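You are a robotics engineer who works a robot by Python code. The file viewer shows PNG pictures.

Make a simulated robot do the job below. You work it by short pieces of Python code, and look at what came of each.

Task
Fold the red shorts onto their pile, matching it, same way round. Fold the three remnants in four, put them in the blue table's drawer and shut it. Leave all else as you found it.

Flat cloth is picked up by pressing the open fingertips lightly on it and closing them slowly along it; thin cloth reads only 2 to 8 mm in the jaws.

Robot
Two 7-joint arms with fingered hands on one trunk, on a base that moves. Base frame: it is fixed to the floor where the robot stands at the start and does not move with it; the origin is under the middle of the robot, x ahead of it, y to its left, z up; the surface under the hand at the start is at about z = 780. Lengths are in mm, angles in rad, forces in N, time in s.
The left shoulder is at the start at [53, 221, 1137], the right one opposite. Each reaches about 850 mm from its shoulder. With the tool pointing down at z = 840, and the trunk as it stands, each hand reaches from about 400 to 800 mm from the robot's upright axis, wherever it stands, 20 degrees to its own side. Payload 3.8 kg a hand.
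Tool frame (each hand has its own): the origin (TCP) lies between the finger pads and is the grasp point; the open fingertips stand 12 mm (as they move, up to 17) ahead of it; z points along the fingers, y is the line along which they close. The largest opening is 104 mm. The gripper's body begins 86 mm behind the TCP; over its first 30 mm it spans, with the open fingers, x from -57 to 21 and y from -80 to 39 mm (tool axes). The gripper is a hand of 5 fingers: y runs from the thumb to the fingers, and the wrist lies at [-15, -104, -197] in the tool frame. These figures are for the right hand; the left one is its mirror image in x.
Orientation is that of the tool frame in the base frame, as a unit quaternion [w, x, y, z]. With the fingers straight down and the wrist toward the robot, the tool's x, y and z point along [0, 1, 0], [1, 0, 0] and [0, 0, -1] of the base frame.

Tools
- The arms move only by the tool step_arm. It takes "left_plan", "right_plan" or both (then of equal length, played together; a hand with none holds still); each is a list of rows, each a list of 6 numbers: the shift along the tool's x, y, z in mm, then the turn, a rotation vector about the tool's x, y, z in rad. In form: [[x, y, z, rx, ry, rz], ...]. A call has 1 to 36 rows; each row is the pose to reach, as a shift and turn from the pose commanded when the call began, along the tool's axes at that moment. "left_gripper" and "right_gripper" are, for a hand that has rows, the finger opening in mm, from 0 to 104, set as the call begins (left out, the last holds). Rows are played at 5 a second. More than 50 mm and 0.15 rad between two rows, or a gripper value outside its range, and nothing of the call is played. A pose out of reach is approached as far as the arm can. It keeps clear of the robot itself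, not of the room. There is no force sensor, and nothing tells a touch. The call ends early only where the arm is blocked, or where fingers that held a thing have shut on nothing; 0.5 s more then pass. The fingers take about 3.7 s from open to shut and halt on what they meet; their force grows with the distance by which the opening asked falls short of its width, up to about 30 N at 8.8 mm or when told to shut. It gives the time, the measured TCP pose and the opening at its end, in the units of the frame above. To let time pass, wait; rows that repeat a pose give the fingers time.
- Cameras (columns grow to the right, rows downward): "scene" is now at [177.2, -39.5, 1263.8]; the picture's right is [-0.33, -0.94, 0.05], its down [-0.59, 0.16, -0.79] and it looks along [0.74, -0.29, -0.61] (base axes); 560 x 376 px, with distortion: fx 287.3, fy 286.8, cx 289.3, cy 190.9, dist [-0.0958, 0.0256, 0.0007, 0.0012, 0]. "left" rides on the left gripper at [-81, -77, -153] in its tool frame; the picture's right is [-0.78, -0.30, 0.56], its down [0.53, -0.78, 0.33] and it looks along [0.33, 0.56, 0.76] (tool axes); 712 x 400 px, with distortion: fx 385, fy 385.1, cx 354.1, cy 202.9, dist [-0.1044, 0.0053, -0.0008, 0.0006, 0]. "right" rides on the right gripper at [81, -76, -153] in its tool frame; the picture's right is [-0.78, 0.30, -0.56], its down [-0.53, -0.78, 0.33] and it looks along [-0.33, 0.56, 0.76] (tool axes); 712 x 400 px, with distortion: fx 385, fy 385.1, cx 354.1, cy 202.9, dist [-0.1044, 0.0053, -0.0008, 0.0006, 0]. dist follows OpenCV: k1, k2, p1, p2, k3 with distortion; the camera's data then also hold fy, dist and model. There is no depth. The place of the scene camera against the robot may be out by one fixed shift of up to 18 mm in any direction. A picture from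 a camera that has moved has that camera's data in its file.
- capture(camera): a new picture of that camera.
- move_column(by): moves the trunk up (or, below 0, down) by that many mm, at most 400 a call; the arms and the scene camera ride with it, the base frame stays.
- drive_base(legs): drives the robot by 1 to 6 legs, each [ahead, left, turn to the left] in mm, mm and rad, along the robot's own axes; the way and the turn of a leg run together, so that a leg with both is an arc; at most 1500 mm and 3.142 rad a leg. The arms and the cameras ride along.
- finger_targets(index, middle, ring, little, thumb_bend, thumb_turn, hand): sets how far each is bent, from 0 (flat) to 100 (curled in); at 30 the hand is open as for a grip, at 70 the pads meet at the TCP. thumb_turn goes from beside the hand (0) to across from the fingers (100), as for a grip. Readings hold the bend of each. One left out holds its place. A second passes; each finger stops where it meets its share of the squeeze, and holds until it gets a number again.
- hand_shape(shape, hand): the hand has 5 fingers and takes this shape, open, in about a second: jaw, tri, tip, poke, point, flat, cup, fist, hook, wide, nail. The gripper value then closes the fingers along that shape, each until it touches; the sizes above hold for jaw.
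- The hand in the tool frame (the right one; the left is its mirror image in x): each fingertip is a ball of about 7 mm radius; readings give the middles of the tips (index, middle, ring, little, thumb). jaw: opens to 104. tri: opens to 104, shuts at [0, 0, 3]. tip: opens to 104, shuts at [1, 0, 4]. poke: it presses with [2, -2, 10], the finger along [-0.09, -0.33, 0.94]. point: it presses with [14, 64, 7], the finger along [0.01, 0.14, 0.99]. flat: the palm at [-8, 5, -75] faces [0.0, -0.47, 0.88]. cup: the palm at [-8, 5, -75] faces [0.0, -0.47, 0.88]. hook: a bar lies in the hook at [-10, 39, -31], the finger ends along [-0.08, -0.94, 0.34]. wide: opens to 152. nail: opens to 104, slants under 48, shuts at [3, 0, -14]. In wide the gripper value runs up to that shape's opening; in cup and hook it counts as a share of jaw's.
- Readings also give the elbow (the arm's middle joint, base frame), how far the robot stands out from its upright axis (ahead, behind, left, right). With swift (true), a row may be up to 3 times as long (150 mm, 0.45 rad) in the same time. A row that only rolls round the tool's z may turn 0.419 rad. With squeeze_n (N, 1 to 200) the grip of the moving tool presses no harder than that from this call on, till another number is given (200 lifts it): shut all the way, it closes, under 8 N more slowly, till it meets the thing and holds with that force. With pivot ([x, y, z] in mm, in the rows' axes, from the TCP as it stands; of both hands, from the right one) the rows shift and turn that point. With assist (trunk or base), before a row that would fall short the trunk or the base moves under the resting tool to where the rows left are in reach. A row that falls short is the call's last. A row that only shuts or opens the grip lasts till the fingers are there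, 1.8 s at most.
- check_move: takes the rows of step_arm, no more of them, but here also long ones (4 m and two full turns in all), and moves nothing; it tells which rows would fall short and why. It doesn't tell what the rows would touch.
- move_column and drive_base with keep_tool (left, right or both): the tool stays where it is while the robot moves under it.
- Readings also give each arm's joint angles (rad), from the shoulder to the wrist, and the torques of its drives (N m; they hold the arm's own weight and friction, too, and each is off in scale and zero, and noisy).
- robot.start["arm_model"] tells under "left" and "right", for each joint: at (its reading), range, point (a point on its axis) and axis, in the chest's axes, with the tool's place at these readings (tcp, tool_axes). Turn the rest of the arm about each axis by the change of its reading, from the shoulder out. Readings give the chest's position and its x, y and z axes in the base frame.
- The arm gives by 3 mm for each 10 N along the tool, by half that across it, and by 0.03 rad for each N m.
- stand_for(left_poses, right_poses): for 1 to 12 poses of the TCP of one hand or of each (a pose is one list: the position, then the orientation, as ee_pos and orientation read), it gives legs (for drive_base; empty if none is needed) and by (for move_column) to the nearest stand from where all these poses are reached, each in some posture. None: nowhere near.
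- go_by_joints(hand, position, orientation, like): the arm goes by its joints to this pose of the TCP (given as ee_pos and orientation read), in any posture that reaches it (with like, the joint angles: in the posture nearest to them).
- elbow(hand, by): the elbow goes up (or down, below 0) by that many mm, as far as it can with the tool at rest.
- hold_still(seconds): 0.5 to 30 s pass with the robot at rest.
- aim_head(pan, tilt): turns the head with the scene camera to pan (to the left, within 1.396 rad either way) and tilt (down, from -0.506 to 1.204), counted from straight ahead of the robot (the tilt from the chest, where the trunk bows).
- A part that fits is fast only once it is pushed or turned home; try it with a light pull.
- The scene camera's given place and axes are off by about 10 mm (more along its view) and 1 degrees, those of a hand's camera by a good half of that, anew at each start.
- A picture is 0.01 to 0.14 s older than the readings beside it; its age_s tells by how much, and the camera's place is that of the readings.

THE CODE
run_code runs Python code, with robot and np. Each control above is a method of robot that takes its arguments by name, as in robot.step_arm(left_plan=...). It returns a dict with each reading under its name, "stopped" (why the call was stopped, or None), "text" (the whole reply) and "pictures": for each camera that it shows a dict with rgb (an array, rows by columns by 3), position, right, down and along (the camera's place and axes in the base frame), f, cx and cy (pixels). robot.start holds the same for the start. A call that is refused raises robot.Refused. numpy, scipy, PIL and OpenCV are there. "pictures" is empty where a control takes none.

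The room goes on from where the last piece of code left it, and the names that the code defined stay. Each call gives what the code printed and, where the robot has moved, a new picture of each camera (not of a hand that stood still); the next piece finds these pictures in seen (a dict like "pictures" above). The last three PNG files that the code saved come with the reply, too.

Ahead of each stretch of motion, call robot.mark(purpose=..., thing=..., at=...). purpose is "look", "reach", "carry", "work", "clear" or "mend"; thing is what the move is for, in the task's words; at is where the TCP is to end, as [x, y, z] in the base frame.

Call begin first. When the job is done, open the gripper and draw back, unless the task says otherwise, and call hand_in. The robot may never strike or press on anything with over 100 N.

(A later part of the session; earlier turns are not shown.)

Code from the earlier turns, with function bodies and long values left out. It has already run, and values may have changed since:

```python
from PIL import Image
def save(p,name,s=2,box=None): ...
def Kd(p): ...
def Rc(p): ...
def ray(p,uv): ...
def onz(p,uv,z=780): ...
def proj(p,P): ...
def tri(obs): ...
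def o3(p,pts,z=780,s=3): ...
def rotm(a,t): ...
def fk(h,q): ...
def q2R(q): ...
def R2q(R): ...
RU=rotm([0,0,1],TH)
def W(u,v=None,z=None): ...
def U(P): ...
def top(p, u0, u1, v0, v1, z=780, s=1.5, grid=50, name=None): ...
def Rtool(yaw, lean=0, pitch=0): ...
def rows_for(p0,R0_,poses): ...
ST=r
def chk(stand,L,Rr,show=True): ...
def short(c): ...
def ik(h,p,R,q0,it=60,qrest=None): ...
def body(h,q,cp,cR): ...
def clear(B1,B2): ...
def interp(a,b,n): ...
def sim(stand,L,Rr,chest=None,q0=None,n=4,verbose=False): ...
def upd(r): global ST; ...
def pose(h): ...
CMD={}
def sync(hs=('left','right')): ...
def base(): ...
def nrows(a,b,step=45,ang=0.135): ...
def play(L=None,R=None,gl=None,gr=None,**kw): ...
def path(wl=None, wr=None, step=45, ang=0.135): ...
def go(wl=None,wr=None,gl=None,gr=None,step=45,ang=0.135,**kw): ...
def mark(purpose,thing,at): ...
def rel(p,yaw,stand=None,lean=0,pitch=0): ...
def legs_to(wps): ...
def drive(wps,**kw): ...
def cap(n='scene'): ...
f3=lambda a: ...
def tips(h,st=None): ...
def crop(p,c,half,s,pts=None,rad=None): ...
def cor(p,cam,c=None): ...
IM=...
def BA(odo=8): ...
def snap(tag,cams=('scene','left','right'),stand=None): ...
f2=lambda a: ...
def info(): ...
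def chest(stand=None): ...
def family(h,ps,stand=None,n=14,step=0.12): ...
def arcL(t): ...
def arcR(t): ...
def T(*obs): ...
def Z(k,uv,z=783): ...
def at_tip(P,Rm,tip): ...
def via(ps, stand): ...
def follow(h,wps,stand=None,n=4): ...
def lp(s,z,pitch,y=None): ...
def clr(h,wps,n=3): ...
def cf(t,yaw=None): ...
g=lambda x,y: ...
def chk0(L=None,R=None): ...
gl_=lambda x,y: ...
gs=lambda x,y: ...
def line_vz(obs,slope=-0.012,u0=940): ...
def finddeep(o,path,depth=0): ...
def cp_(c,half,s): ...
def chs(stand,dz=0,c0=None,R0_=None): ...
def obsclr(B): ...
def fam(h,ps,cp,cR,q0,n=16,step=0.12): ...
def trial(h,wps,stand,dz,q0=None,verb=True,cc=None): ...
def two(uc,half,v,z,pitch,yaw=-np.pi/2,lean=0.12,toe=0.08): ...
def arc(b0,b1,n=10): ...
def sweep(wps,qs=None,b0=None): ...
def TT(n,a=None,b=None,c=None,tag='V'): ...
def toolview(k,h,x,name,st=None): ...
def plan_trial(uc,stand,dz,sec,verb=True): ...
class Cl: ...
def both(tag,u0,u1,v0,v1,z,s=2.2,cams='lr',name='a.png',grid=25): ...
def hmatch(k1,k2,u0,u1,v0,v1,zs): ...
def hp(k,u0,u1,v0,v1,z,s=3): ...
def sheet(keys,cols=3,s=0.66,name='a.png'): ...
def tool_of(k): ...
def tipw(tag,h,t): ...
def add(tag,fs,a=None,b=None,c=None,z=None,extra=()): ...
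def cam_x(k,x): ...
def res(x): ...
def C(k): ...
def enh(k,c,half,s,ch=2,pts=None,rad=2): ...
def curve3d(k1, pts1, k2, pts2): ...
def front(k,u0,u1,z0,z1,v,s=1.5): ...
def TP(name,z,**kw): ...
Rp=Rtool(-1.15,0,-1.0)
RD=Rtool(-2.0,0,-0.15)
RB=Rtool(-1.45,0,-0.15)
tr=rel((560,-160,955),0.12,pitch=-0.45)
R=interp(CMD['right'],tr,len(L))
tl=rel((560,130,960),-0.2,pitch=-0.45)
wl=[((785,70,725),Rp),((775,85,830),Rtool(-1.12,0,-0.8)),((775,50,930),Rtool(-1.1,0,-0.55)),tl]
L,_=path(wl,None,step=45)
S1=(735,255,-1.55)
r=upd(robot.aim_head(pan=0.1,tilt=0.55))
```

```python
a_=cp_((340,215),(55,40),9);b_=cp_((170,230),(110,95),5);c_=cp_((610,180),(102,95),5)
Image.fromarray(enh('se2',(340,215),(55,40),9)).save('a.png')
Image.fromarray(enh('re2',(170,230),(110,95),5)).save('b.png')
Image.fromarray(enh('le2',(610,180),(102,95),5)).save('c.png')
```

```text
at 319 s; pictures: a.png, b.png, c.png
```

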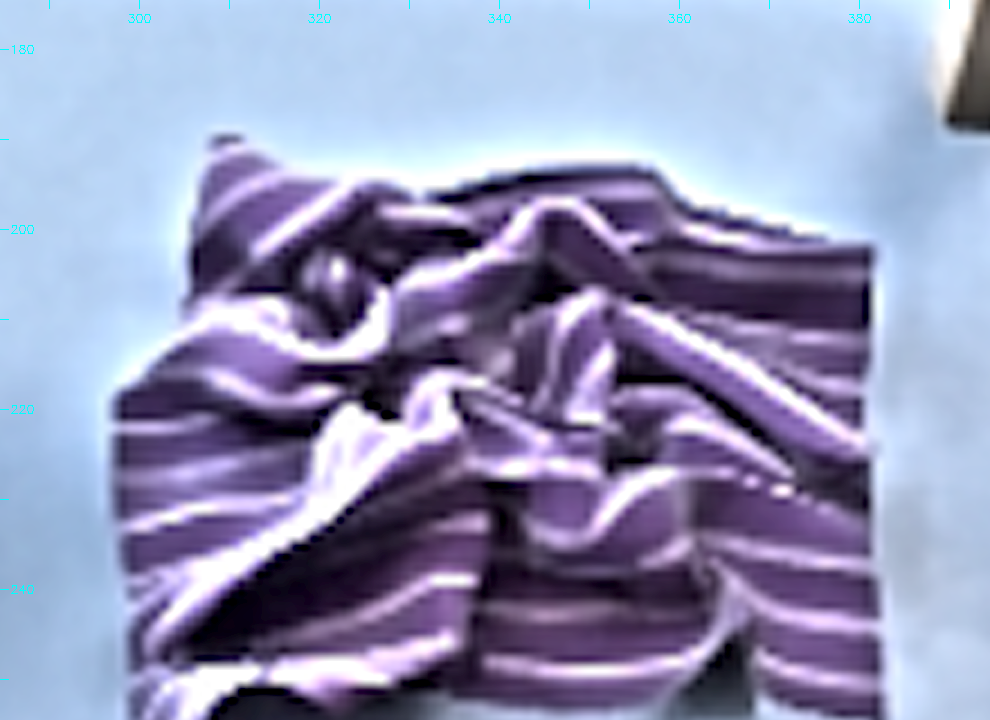

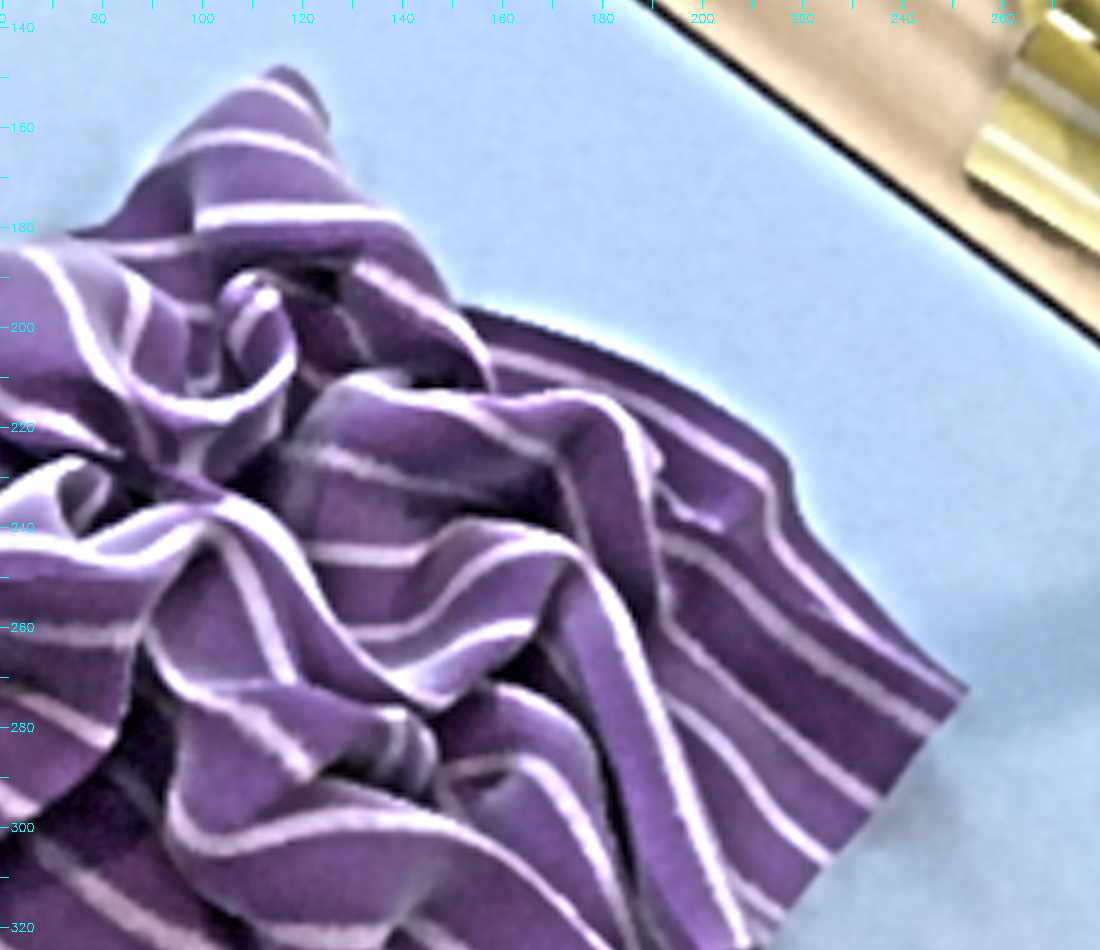

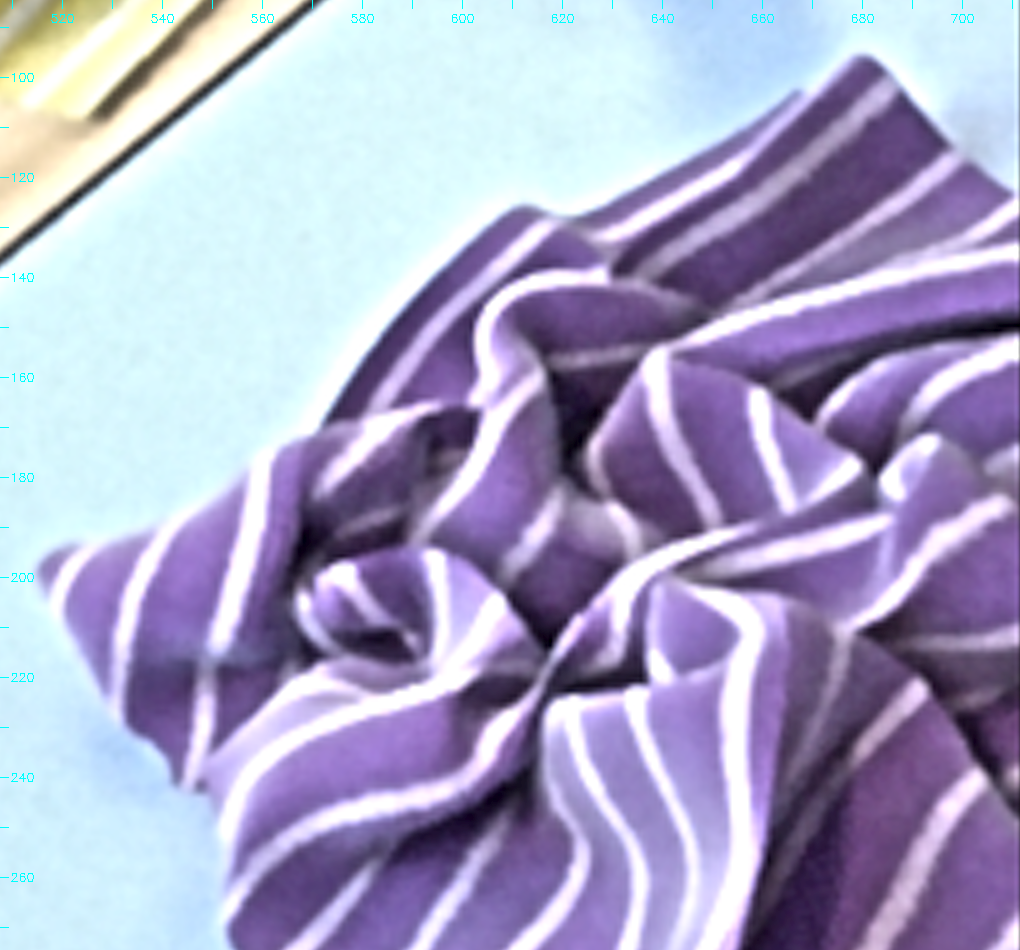

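```python
TT('D tip',(222,137),(280,68),(45,568),tag='e2')
TT('D s2 mid',(265,185),(240,135),(140,555),tag='e2')
TT('D s3 bend',(255,255),(198,218),(218,650),tag='e2')
TT('D s3 top',(365,185),(395,215),(268,450),tag='e2')
TT('B ridge',(873,248),(968,688),(865,57),tag='e2')
TT('B s2',(870,268),(935,728),(893,85),tag='e2')
TT('B s3',(868,332),(878,803),(955,155),tag='e2')
TT('far bump',(655,172),(785,455),(525,208),tag='e2')
print(Z('le2',c_(800,92),781),Z('le2',c_(120,720),782),Z('le2',c_(190,788),782))
print(Z('se2',(391,188),779.5),Z('re2',(298,266),779.5),Z('le2',(648,73),779.5))
```

```text
D tip [ 753.9 -455.5  810. ] [1.4, 1.6, 0.3]
D s2 mid [ 743.6 -428.9  818.2] [2.6, 0.5, 2.6]
D s3 bend [ 743.8 -423.9  797.9] [2.1, 2.4, 0.8]
D s3 top [ 716.3 -430.6  819. ] [3.4, 2.4, 1.1]
B ridge [ 586.3 -430.   802.7] [2.3, 3.8, 1.6]
B s2 [ 587.4 -423.8  798.8] [0.5, 1.6, 1.3]
B s3 [ 587.7 -413.5  785.9] [0.2, 1.1, 0.9]
far bump [ 638.7 -460.5  799.2] [1.8, 2.3, 0.6]
[[ 580.1 -454.2  781. ]] [[ 760.8 -440.4  782. ]] [[ 761.8 -416.7  782. ]]
[[ 545.8 -507.9  779.5]] [[ 537.7 -508.4  779.5]] [[ 546.4 -509.8  779.5]]
at 319 s; pictures: none, as the robot has not moved
```

```python
def tipm(h,gap):
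    s=1 if h=='right' else -1;y=gap/2+7.5
    return np.array([[s*5.5,y,4.5],[-s*11.2,y,3.9],[-s*27.7,y+0.5,0.2],[-s*42,y+2,-12.6],[0,-y,2.8]])
def tipw(h,ps,gap): return np.array(ps[0],float)+tipm(h,gap)@ps[1].T
def zc(h,R,gap,zt=779.5): return zt+5.5-(tipm(h,gap)@R.T)[:,2].min()
RD=Rtool(-2.12,-0.22,-0.08);RB=Rtool(-1.38,0.12,-0.05)
print(zc('left',RD,58),zc('right',RB,52),zc('right',Rtool(0),50))
gD=np.array([743,-448,zc('left',RD,58)+0.5]);gB=np.array([603,-438,zc('right',RB,52)+0.5])
print(tipw('left',(gD,RD),58).round(),tipw('right',(gB,RB),52).round())
wl=[(gD+[25,40,110],Rtool(-2.0,-0.15,-0.2)),(gD+[0,0,50],RD)];wr=[(gB+[-8,40,110],Rtool(-1.4,0.1,-0.2)),(gB+[0,0,50],RB)]
L,R=path(wl,wr,step=[40,25])
L2,R2=L+interp(wl[-1],(gD,RD),3),R+interp(wr[-1],(gB,RB),3)
print(chk0(L2,R2))
trial('left',wl+[(gD,RD)],None,0,cc=chest());_,q=trial('right',wr+[(gB,RB)],None,0,cc=chest())
B,_=body('right',q,*chest());print('post',(np.linalg.norm(B[:,:2]-[541,-517],axis=1)-B[:,3]-12).min())
if chk0(L2,R2)=='OK':
    mark('reach','purple remnant',gD)
    r=play(L,R,gl=58,gr=52,squeeze_n=200)
    snap('e3')
    Image.fromarray(np.hstack([crop(C('le3'),(400,280),(130,110),4,pts=W(tipw('left',(gD,RD),58)[[0,1,4]])),crop(C('re3'),(310,280),(130,110),4,pts=W(tipw('right',(gB,RB),52)[[0,1,4]]))])).save('a.png')
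    Image.fromarray(crop(C('se3'),(340,205),(80,60),6,pts=W(np.vstack([tipw('left',(gD,RD),58),tipw('right',(gB,RB),52)])))).save('b.png')
```

```text
790.5703554087856 789.4386517279964 789.5
[[ 719. -476.  791.]
 [ 733. -485.  788.]
 [ 747. -494.  788.]
 [ 761. -503.  797.]
 [ 761. -417.  786.]] [[ 615. -470.  788.]
 [ 599. -473.  786.]
 [ 582. -477.  788.]
 [ 567. -480.  799.]
 [ 597. -405.  786.]]
OK
  left [ 768. -408.  901.] e 0 elbow [1004.  -25.  946.] wall,pole [ 302. 1725.] worst [ 211. 1725.] [ 0.9   0.23 -0.51  1.47  0.59 -1.18  0.17]
  left [ 743. -448.  841.] e 0 elbow [956. -63. 992.] wall,pole [ 350. 1667.] worst [ 296. 1667.] [ 1.11  0.07 -0.52  0.89  0.8  -1.06 -0.17]
  left [ 743. -448.  791.] e 0 elbow [947. -59. 985.] wall,pole [ 359. 1667.] worst [ 314. 1667.] [ 1.08  0.04 -0.52  0.76  0.82 -0.95 -0.25]
  right [ 595. -398.  900.] e 0 elbow [ 321.  -17. 1059.] wall,pole [ 704. 1684.] worst [ 704. 1684.] [ 1.32  0.79 -1.24  1.66  0.78 -0.93  0.85]
  right [ 603. -438.  840.] e 0 elbow [ 375.  -51. 1049.] wall,pole [ 699. 1636.] worst [ 699. 1636.] [ 1.34  0.57 -1.28  1.25  1.   -0.87  0.57]
  right [ 603. -438.  790.] e 0 elbow [ 385.  -49. 1031.] wall,pole [ 699. 1636.] worst [ 699. 1636.] [ 1.27  0.53 -1.31  1.16  0.96 -0.77  0.57]
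post 13.514477723830069
left at [ 741.9 -447.7  841.6] err [-1.1  0.3  0.5] rot 0.004 gap 57.9 elbow [960. -65. 994.]
right at [ 602.3 -437.6  840.2] err [-0.7  0.4  0.3] rot 0.002 gap 50.9 elbow [ 374.  -51. 1048.]
at 321 s; pictures: scene, right, left, b.png
```

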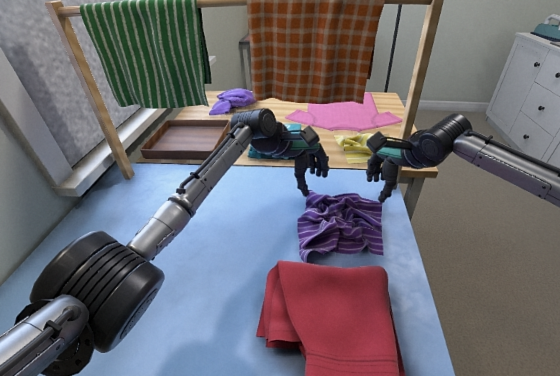

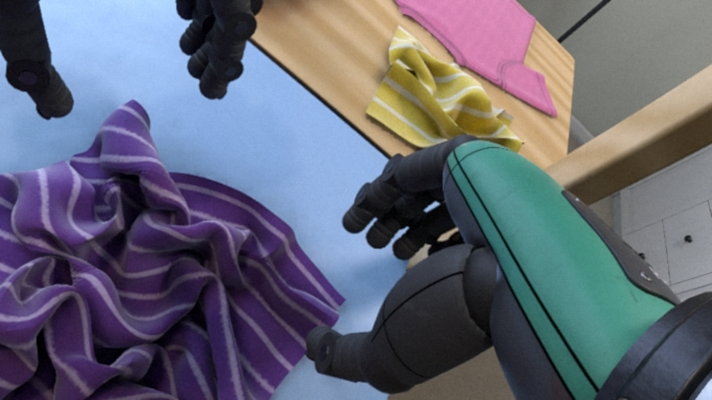

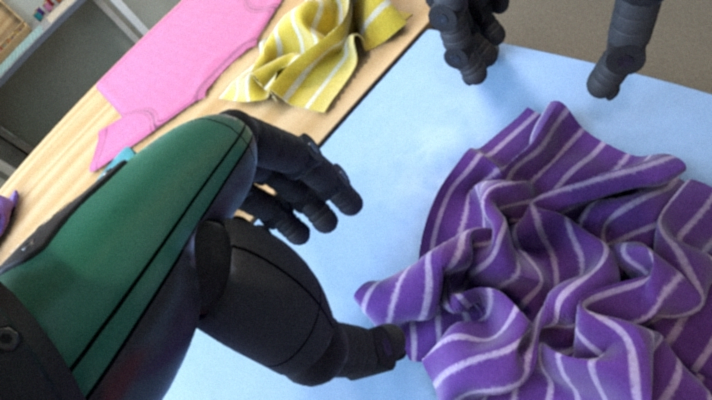

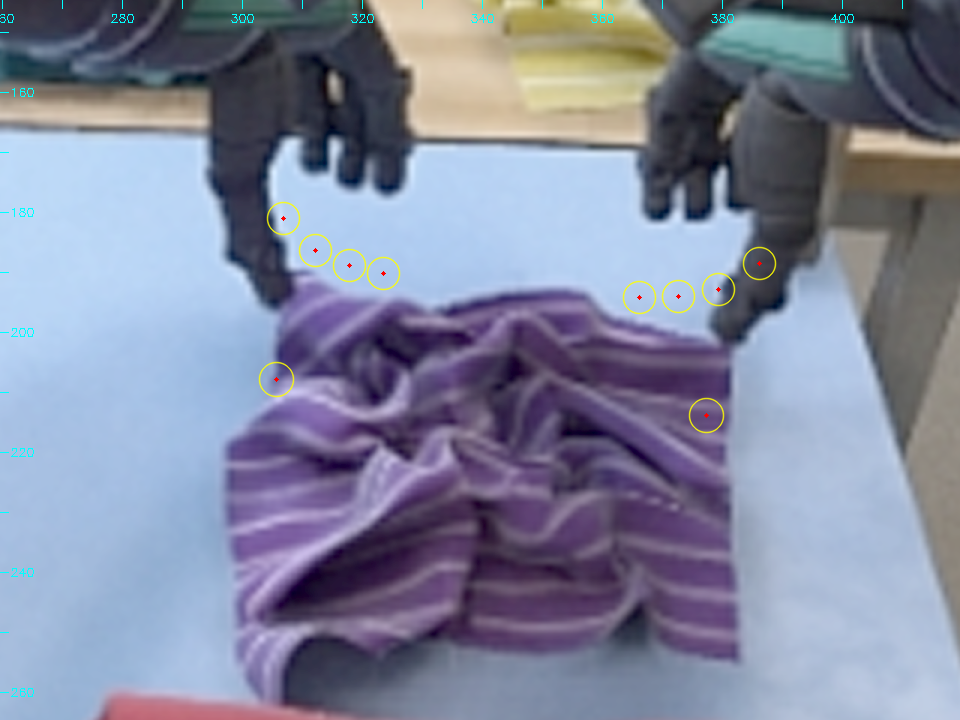

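```python
import time
gD=gD+[0,-3,0];gB=gB+[1,0,0]
L,R=path([(gD+[0,0,15],RD),(gD,RD)],[(gB+[0,0,15],RB),(gB,RB)],step=[20,8])
mark('reach','purple remnant',gD)
t0=time.time();r=play(L,R)
r=play([(gD,RD)]*9,[(gB,RB)]*9,gl=0,gr=0)
print(time.time()-t0)
snap('e4')
mark('work','purple remnant',gD+[40,10,60])
L,R=path([(gD+[8,0,20],RD),(gD+[50,15,65],RD)],[(gB+[0,0,20],RB),(gB+[5,10,65],RB)],step=[10,22])
r=play(L,R)
snap('e5')
Image.fromarray(np.hstack([crop(C('le4'),(400,260),(130,130),4),crop(C('re4'),(310,260),(130,130),4)])).save('a.png')
Image.fromarray(crop(C('se5'),(320,190),(110,80),5)).save('b.png')
```

```text
left at [ 742.1 -451.1  792.9] err [-0.9 -0.1  1.8] rot 0.005 gap 58.6 elbow [948. -63. 991.]
right at [ 603.  -438.1  790.8] err [-1.  -0.1  0.9] rot 0.003 gap 50.9 elbow [ 385.  -49. 1028.]
left at [ 741.7 -450.9  792.5] err [-1.3  0.1  1.4] rot 0.004 gap 0.0 elbow [949. -63. 990.]
right at [ 602.8 -437.9  791.3] err [-1.2  0.1  1.4] rot 0.003 gap 0.0 elbow [ 385.  -49. 1028.]
38.158955574035645
left at [ 792.4 -435.7  856.2] err [-0.6  0.3  0.1] rot 0.004 gap 0.0 elbow [999. -52. 979.]
right at [ 608.1 -428.   855.5] err [-0.9 -0.   0.6] rot 0.003 gap 0.0 elbow [ 367.  -49. 1052.]
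at 329 s; pictures: scene, right, left, b.png
```

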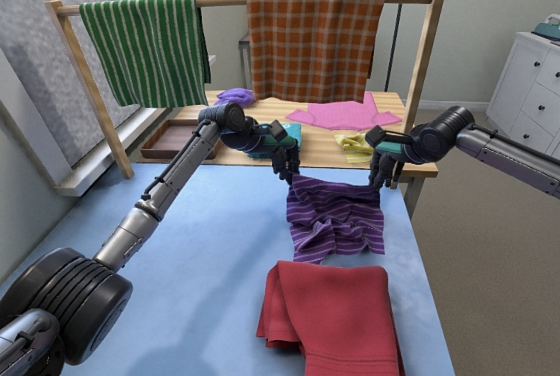

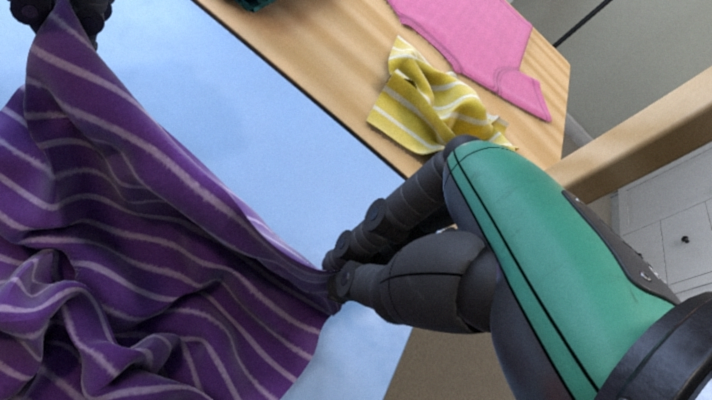

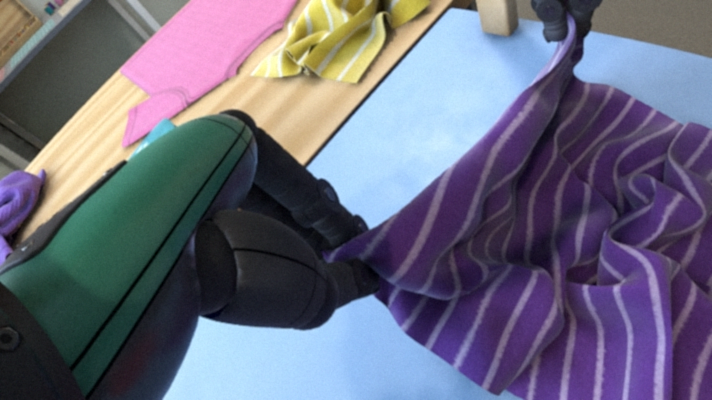

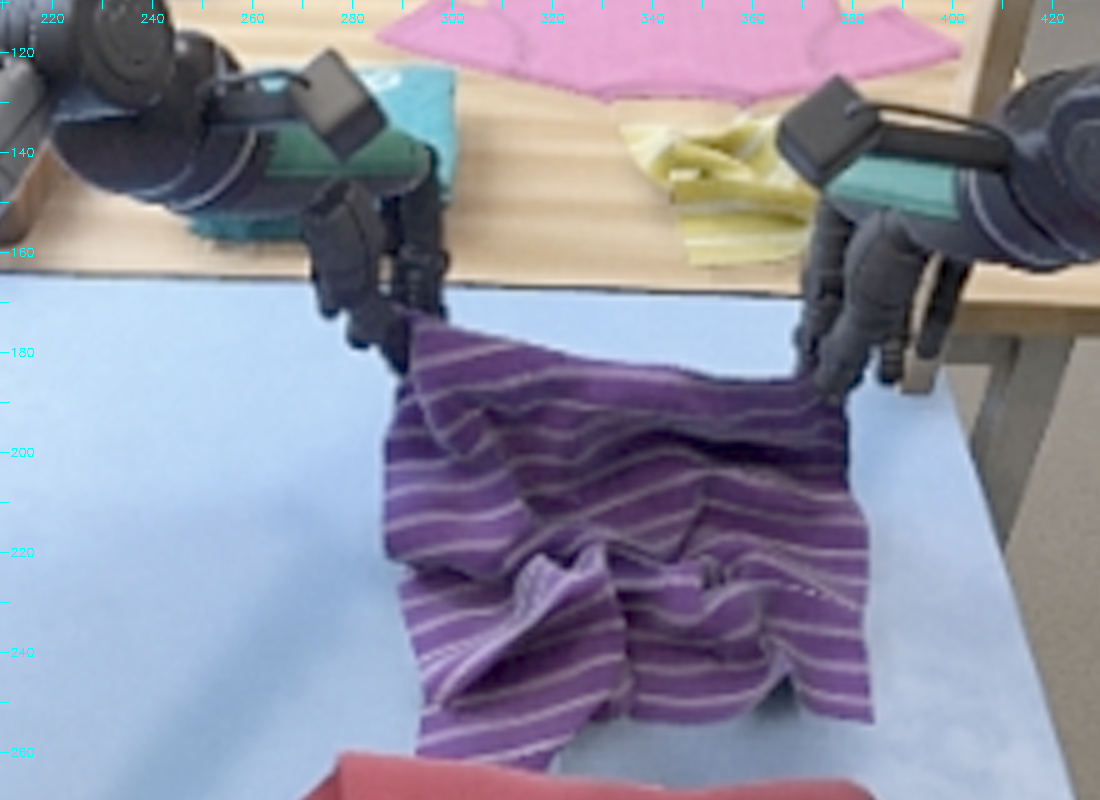

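```python
a1,b1=two(730,95,-415,960,-0.2,yaw=-1.62,lean=0.16,toe=0.28)
a2,b2=two(830,96,-385,1060,-0.35,yaw=-1.52,lean=0.14,toe=0.24)
a3,b3=two(980,96,-340,1100,-0.4,yaw=-1.40,lean=0.14,toe=0.22)
L,R=path([a1,a2,a3],[b1,b2,b3],step=32)
print(len(L),chk0(L,R))
trial('left',[a1,a2,a3],None,0,cc=chest());trial('right',[b1,b2,b3],None,0,cc=chest());
if chk0(L,R)=='OK':
    mark('carry','purple remnant',a3[0])
    r=play(L,R)
    snap('e6');save(IM['se6'][0],'a.png',2)
```

```text
15 OK
  left [ 825. -420.  960.] e 0 elbow [1038.  -38.  974.] wall,pole [ 268. 1735.] worst [ 182. 1735.] [ 1.    0.35 -0.48  1.52  0.66 -1.27  0.25]
  left [ 926. -380. 1060.] e 0 elbow [1101.   -9.  981.] wall,pole [ 205. 1819.] worst [ 109. 1819.] [ 0.94  0.56 -0.27  1.85  0.69 -1.4   0.37]
  left [1075. -324. 1100.] e 0 elbow [1166.   56.  988.] wall,pole [ 140. 1937.] worst [  65. 1937.] [ 0.72  0.81  0.12  1.97  0.88 -1.44  0.3 ]
  right [ 635. -410.  960.] e 0 elbow [ 343.  -41. 1077.] wall,pole [ 680. 1678.] worst [ 680. 1678.] [ 1.42  0.69 -1.2   1.59  0.93 -0.98  0.76]
  right [ 734. -390. 1060.] e 0 elbow [ 388.  -72. 1106.] wall,pole [ 588. 1731.] worst [ 588. 1731.] [ 1.56  0.52 -1.18  1.67  0.79 -1.12  0.93]
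  right [ 885. -356. 1100.] e 0 elbow [ 495. -101. 1132.] wall,pole [ 452. 1810.] worst [ 452. 1810.] [ 1.67  0.14 -1.22  1.48  0.71 -1.18  1.03]
left at [1073.1 -323.3 1100.5] err [-1.5  0.4  0.5] rot 0.002 gap 0.0 elbow [1168.   57.  990.]
right at [ 884.7 -356.8 1100.3] err [-0.7 -0.5  0.3] rot 0.008 gap 0.0 elbow [ 495. -100. 1131.]
at 334 s; pictures: scene, right, left, a.png
```

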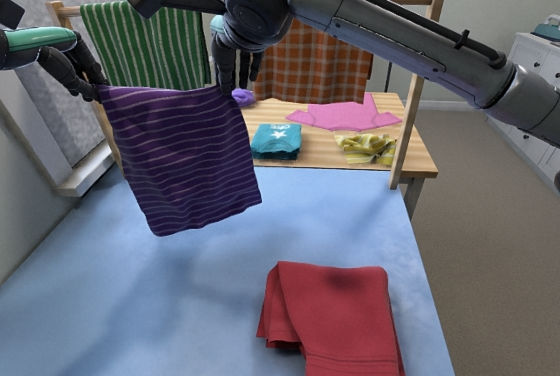

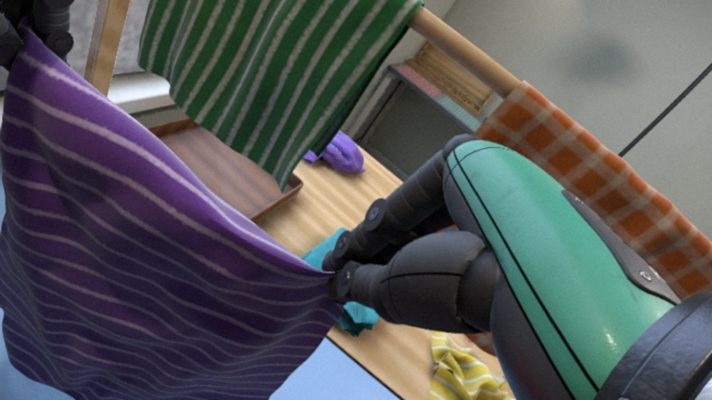

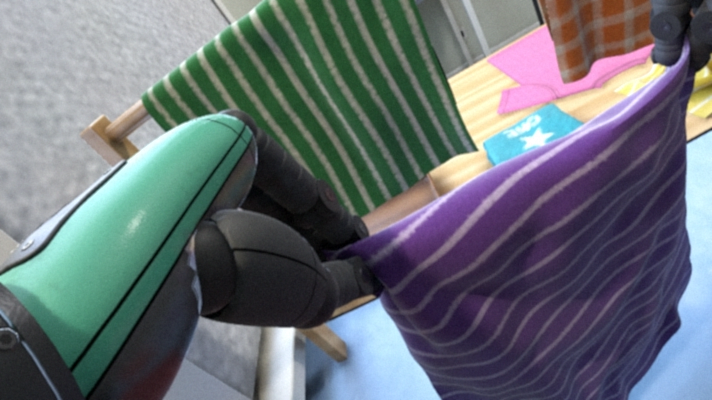

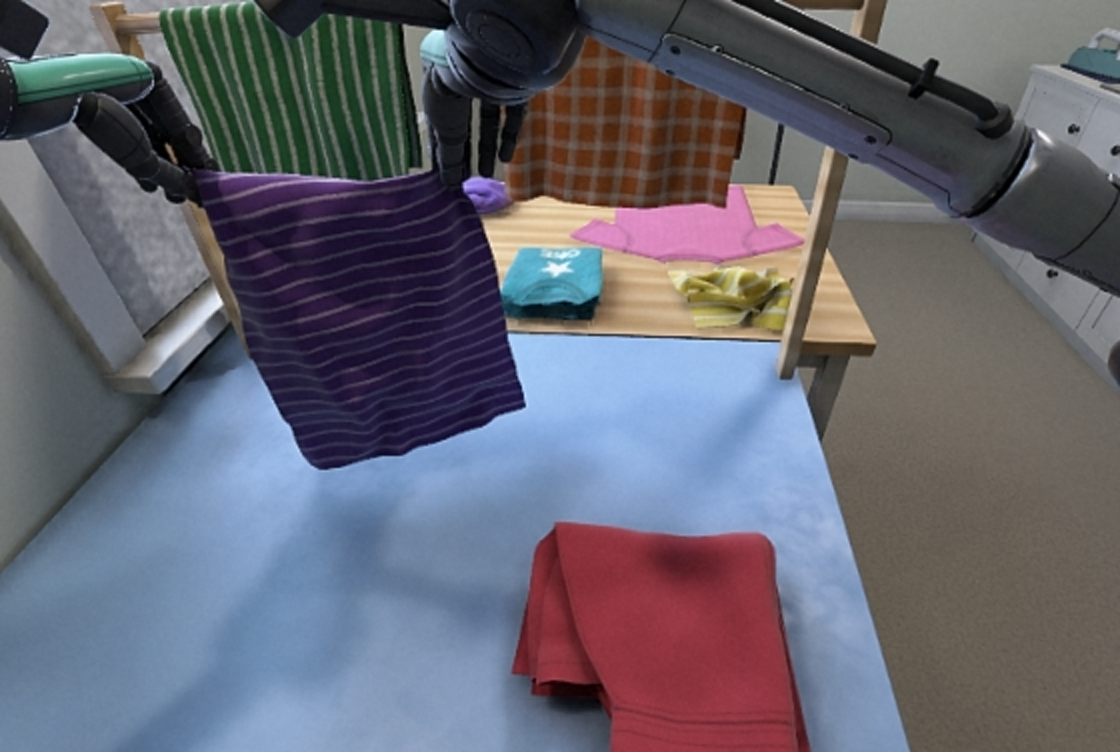

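```python
snap('e7')
Image.fromarray(enh('se7',(185,160),(100,90),5)).save('a.png')
def onplane(k,uv,p0,n):
    p=C(k);d=RU.T@ray(p,uv)[0];o=U(p['position']);t=(np.array(p0)-o)@n/(d@n);return np.round(o+t*d,1)
n=np.array([np.cos(-1.4),np.sin(-1.4),0]);p0=(980,-340,1100)
for uv in[(262,202),(160,235),(99,86),(220,86),(103,105),(232,98),(160,90)]:print(uv,onplane('se7',uv,p0,n))
Image.fromarray(np.hstack([enh('le7',(400,280),(90,90),5),enh('re7',(310,280),(90,90),5)])).save('b.png')
Image.fromarray(np.hstack([enh('le7',(660,70),(52,70),6),enh('re7',(52,70),(52,70),6)])).save('c.png')
```

```text
(262, 202) [ 850.  -362.4  849.4]
(160, 235) [1082.8 -322.3  773.8]
(99, 86) [1074.2 -323.8 1111. ]
(220, 86) [ 893.9 -354.8 1095.2]
(103, 105) [1080.3 -322.7 1080.8]
(232, 98) [ 878.5 -357.5 1074.6]
(160, 90) [ 985.1 -339.1 1096.4]
at 334 s; pictures: a.png, b.png, c.png
```

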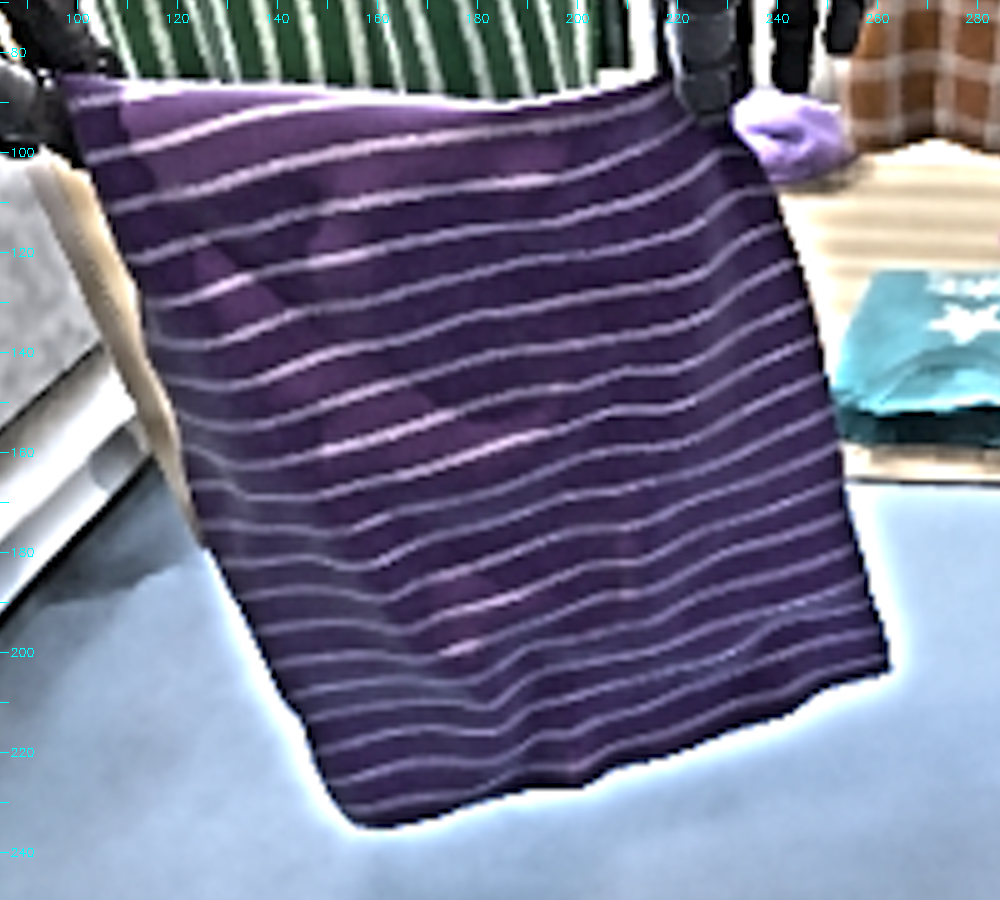

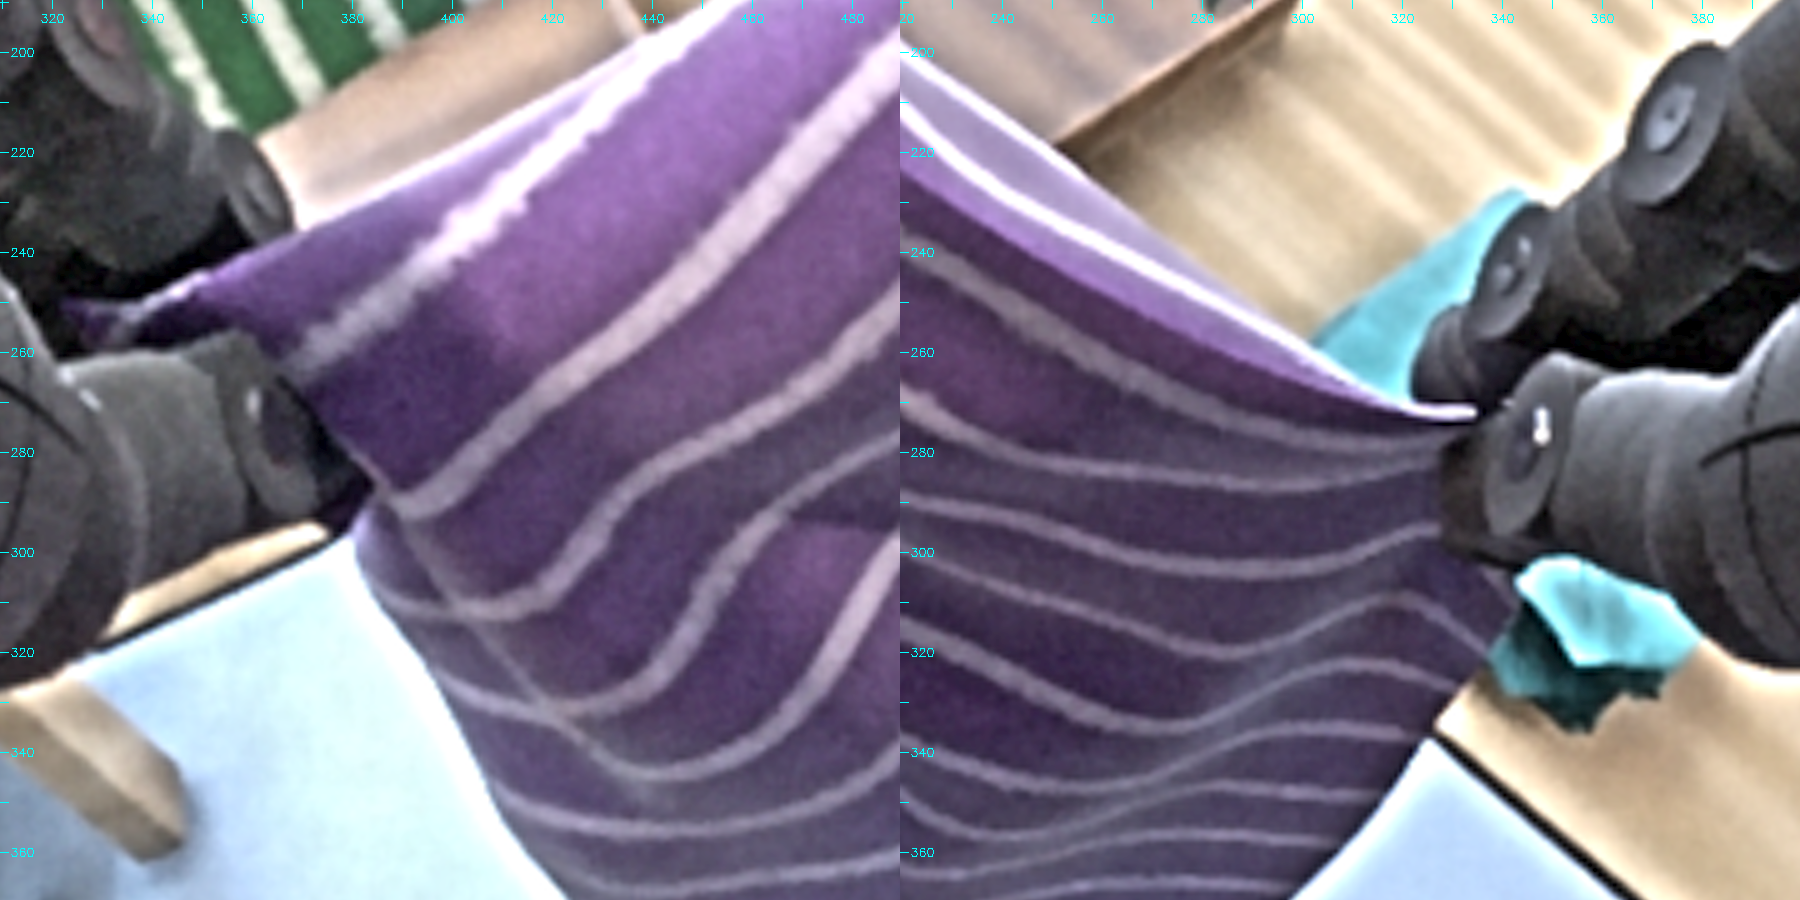

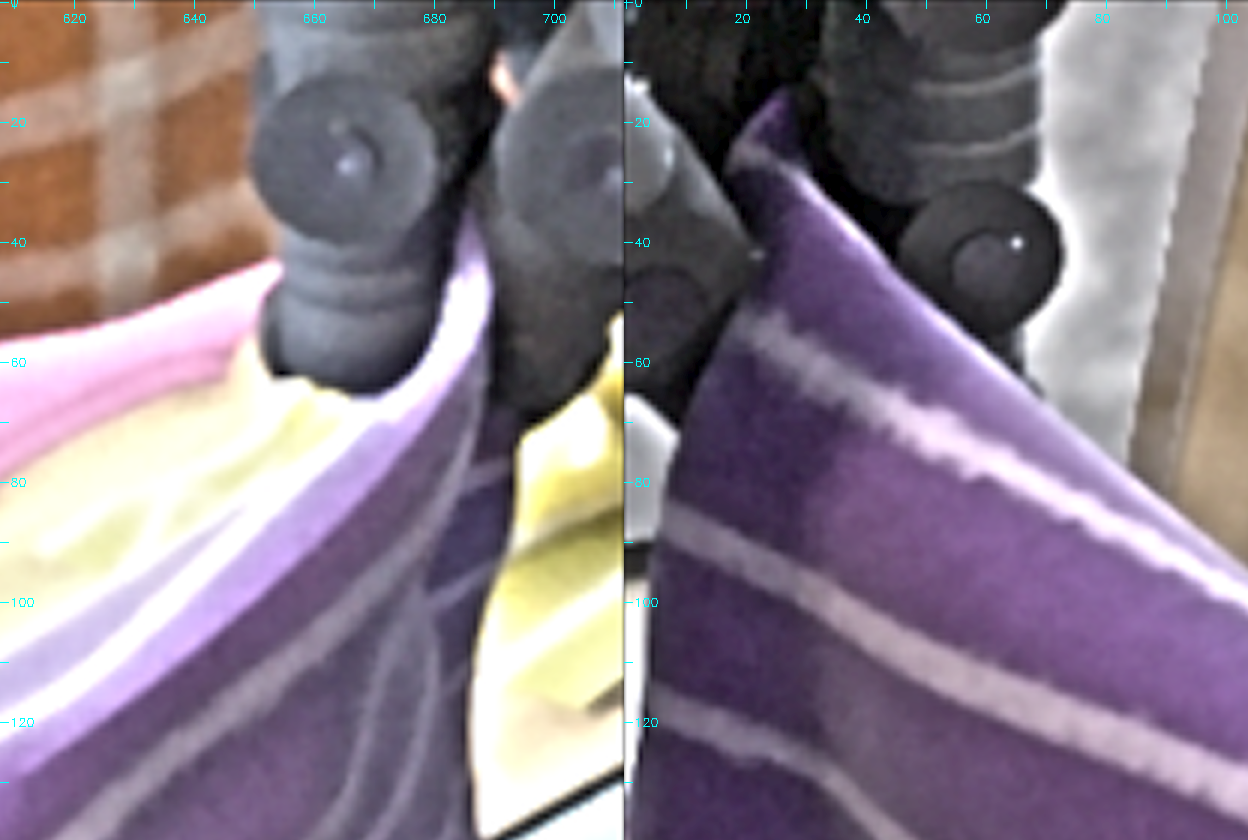

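```python
def frame(o,yaw):
    d=np.array([np.cos(yaw),np.sin(yaw),0]);n=np.array([-np.sin(yaw),np.cos(yaw),0])
    return lambda s,t,z:np.array([o[0],o[1],0])+s*d+t*n+[0,0,z]
def slay(o,yaw,LL=339,LR=294,hl=100,hr=96):
    F=frame(o,yaw);zt=781;out=[[],[]]
    for i,(Lh,t,sg) in enumerate(((LL,hl,-1),(LR,-hr,1))):
        Rr=lambda p:Rtool(yaw+sg*0.22,sg*0.13,p);f=Lh-182
        P=[(-5,Lh+12,-0.45),(35,Lh-25,-0.4),(130,Lh-100,-0.25),(205,Lh-165,-0.15),(190,f+5,-0.2),(182-0.45*f,0.86*f,-0.4),(182-0.8*f,0.55*f,-0.55),(182-f,32,-0.6)]
        out[i]=[(F(s,t,zt+h),Rr(p)) for s,h,p in P]
    return out
def sim(h,wps,S,q0=None,dz=0):
    cp,cR=chest(S);cp=cp+[0,0,dz];q=np.array(ST[h+'_joint angles'] if q0 is None else q0);t,R,_,_=fk(h,q);cur=(cR@t+cp,cR@R)
    b=np.array(base() if S is None else S)
    for w in wps:
        w=(np.array(w[0],float),w[1])
        for p,R in interp(cur,w,6): q,e,er=ik(h,cR.T@(p-cp),cR.T@R,q)
        cur=w;B,P=body(h,q,cp,cR)
        lev=(np.linalg.norm(B[:,:3]-np.c_[np.full(len(B),1340),np.clip(B[:,1],162,280),np.full(len(B),1013)],axis=1)-B[:,3]-10).min()
        tr=(np.linalg.norm(B[8:,:2]-b[:2],axis=1)-B[8:,3]).min()
        print(' ',h[0],np.round(w[0]),'e %.0f'%e,'elb',np.round(P[3]),'wall %.0f lever %.0f axis %.0f low %.0f'%(obsclr(B)[0],lev,tr,(B[:,2]-B[:,3]).min()),np.round(q,2))
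    return q
for S,o in[((835,320,-1.47),(1000,-110))]:
    wl,wr=slay(o,-1.52);F=frame(o,-1.52)
    sim('left',[CMD['left']]+wl,S);q=sim('right',[CMD['right']]+wr,S)
    sim('right',[(F(90,-60,900),Rtool(-0.6,0,-0.3)),(F(90,110,790),Rtool(-0.05,0,-0.1)),(F(90,0,890),Rtool(0,0,-0.4)),(F(90,-110,815),Rtool(0.05,0,-0.7))],S,q)
```

```text
l [1075. -324. 1100.] e 0 elb [1211.   71. 1014.] wall 95 lever 76 axis 379 low 942 [ 1.13  0.48 -0.39  1.69  0.61 -1.36  0.42]
  l [1100. -100. 1132.] e 0 elb [1282.  186.  976.] wall 24 lever -13 axis 320 low 904 [ 0.67  0.77  0.19  2.45  1.04 -1.63  0.5 ]
  l [1102. -140. 1095.] e 0 elb [1276.  186.  968.] wall 30 lever -3 axis 357 low 896 [ 0.64  0.76  0.07  2.34  0.95 -1.54  0.44]
  l [1106. -235. 1020.] e 0 elb [1253.  145.  971.] wall 53 lever 16 axis 381 low 899 [ 0.8   0.67 -0.22  1.94  0.85 -1.42  0.29]
  l [1110. -310.  955.] e 0 elb [1221.  103.  980.] wall 85 lever 55 axis 371 low 908 [ 0.95  0.53 -0.37  1.54  0.8  -1.31  0.14]
  l [1110. -295.  943.] e 0 elb [1229.  126.  963.] wall 77 lever 44 axis 367 low 891 [ 0.84  0.57 -0.33  1.65  0.79 -1.25  0.16]
  l [1106. -216.  916.] e 0 elb [1254.  239.  924.] wall 52 lever 42 axis 354 low 852 [ 0.34  0.7  -0.13  2.07  0.7  -0.99  0.27]
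  l [1103. -161.  867.] e 0 elb [1237.  337.  909.] wall 69 lever 75 axis 330 low 837 [-0.1   0.66  0.02  2.23  0.57 -0.66  0.24]
  l [1101. -130.  813.] e 0 elb [1221.  385.  912.] wall 85 lever 106 axis 319 low 814 [-0.3   0.61  0.02  2.19  0.52 -0.41  0.17]
  r [ 885. -356. 1100.] e 0 elb [ 534.  -35. 1121.] wall 452 lever 577 axis 393 low 1049 [ 1.6   0.5  -1.13  1.51  0.85 -1.06  0.8 ]
  r [ 904. -110. 1087.] e 0 elb [ 523.  -31. 1115.] wall 416 lever 427 axis 207 low 1043 [ 1.59  0.54 -1.19  2.38  0.59 -1.73  1.46]
  r [ 906. -150. 1050.] e 0 elb [ 512.  -25. 1098.] wall 413 lever 427 axis 254 low 1026 [ 1.52  0.58 -1.24  2.27  0.55 -1.58  1.41]
  r [ 911. -245.  975.] e 0 elb [ 523.  -25. 1077.] wall 405 lever 457 axis 372 low 971 [ 1.45  0.54 -1.29  1.88  0.62 -1.29  1.22]
  r [ 915. -320.  910.] e 0 elb [ 561.  -32. 1064.] wall 399 lever 500 axis 375 low 904 [ 1.42  0.41 -1.32  1.47  0.72 -1.07  1.02]
  r [ 914. -305.  898.] e 0 elb [ 548.  -26. 1054.] wall 401 lever 485 axis 378 low 893 [ 1.38  0.45 -1.35  1.57  0.61 -1.07  1.12]
  r [ 911. -246.  877.] e 0 elb [ 515.   -2. 1020.] wall 408 lever 438 axis 350 low 876 [ 1.23  0.56 -1.41  1.88  0.17 -1.13  1.42]
  r [ 909. -207.  843.] e 0 elb [505.  22. 987.] wall 412 lever 418 axis 292 low 843 [ 1.08  0.59 -1.5   1.98 -0.21 -1.17  1.61]
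  r [ 908. -185.  813.] e 0 elb [505.  36. 969.] wall 413 lever 415 axis 264 low 814 [ 1.    0.59 -1.55  1.97 -0.4  -1.19  1.7 ]
  r [ 945. -203.  900.] e 0 elb [ 501.  -22. 1125.] wall 396 lever 463 axis 360 low 899 [ 1.69  0.63 -1.77  1.85  0.89 -0.54  0.75]
  r [1114. -194.  790.] e 0 elb [ 733.  -14. 1059.] wall 204 lever 379 axis 277 low 785 [ 1.44 -0.19 -1.68  0.7   1.94 -0.71 -0.78]
  r [1005. -200.  890.] e 0 elb [ 560.  -32. 1062.] wall 328 lever 458 axis 375 low 891 [ 1.43  0.41 -1.48  1.38  2.07 -0.66 -0.91]
  r [ 895. -205.  815.] e 0 elb [505.  31. 975.] wall 448 lever 564 axis 366 low 810 [ 0.98  0.58 -1.12  1.25  2.43 -0.91 -1.63]
at 334 s; pictures: none, as the robot has not moved
```

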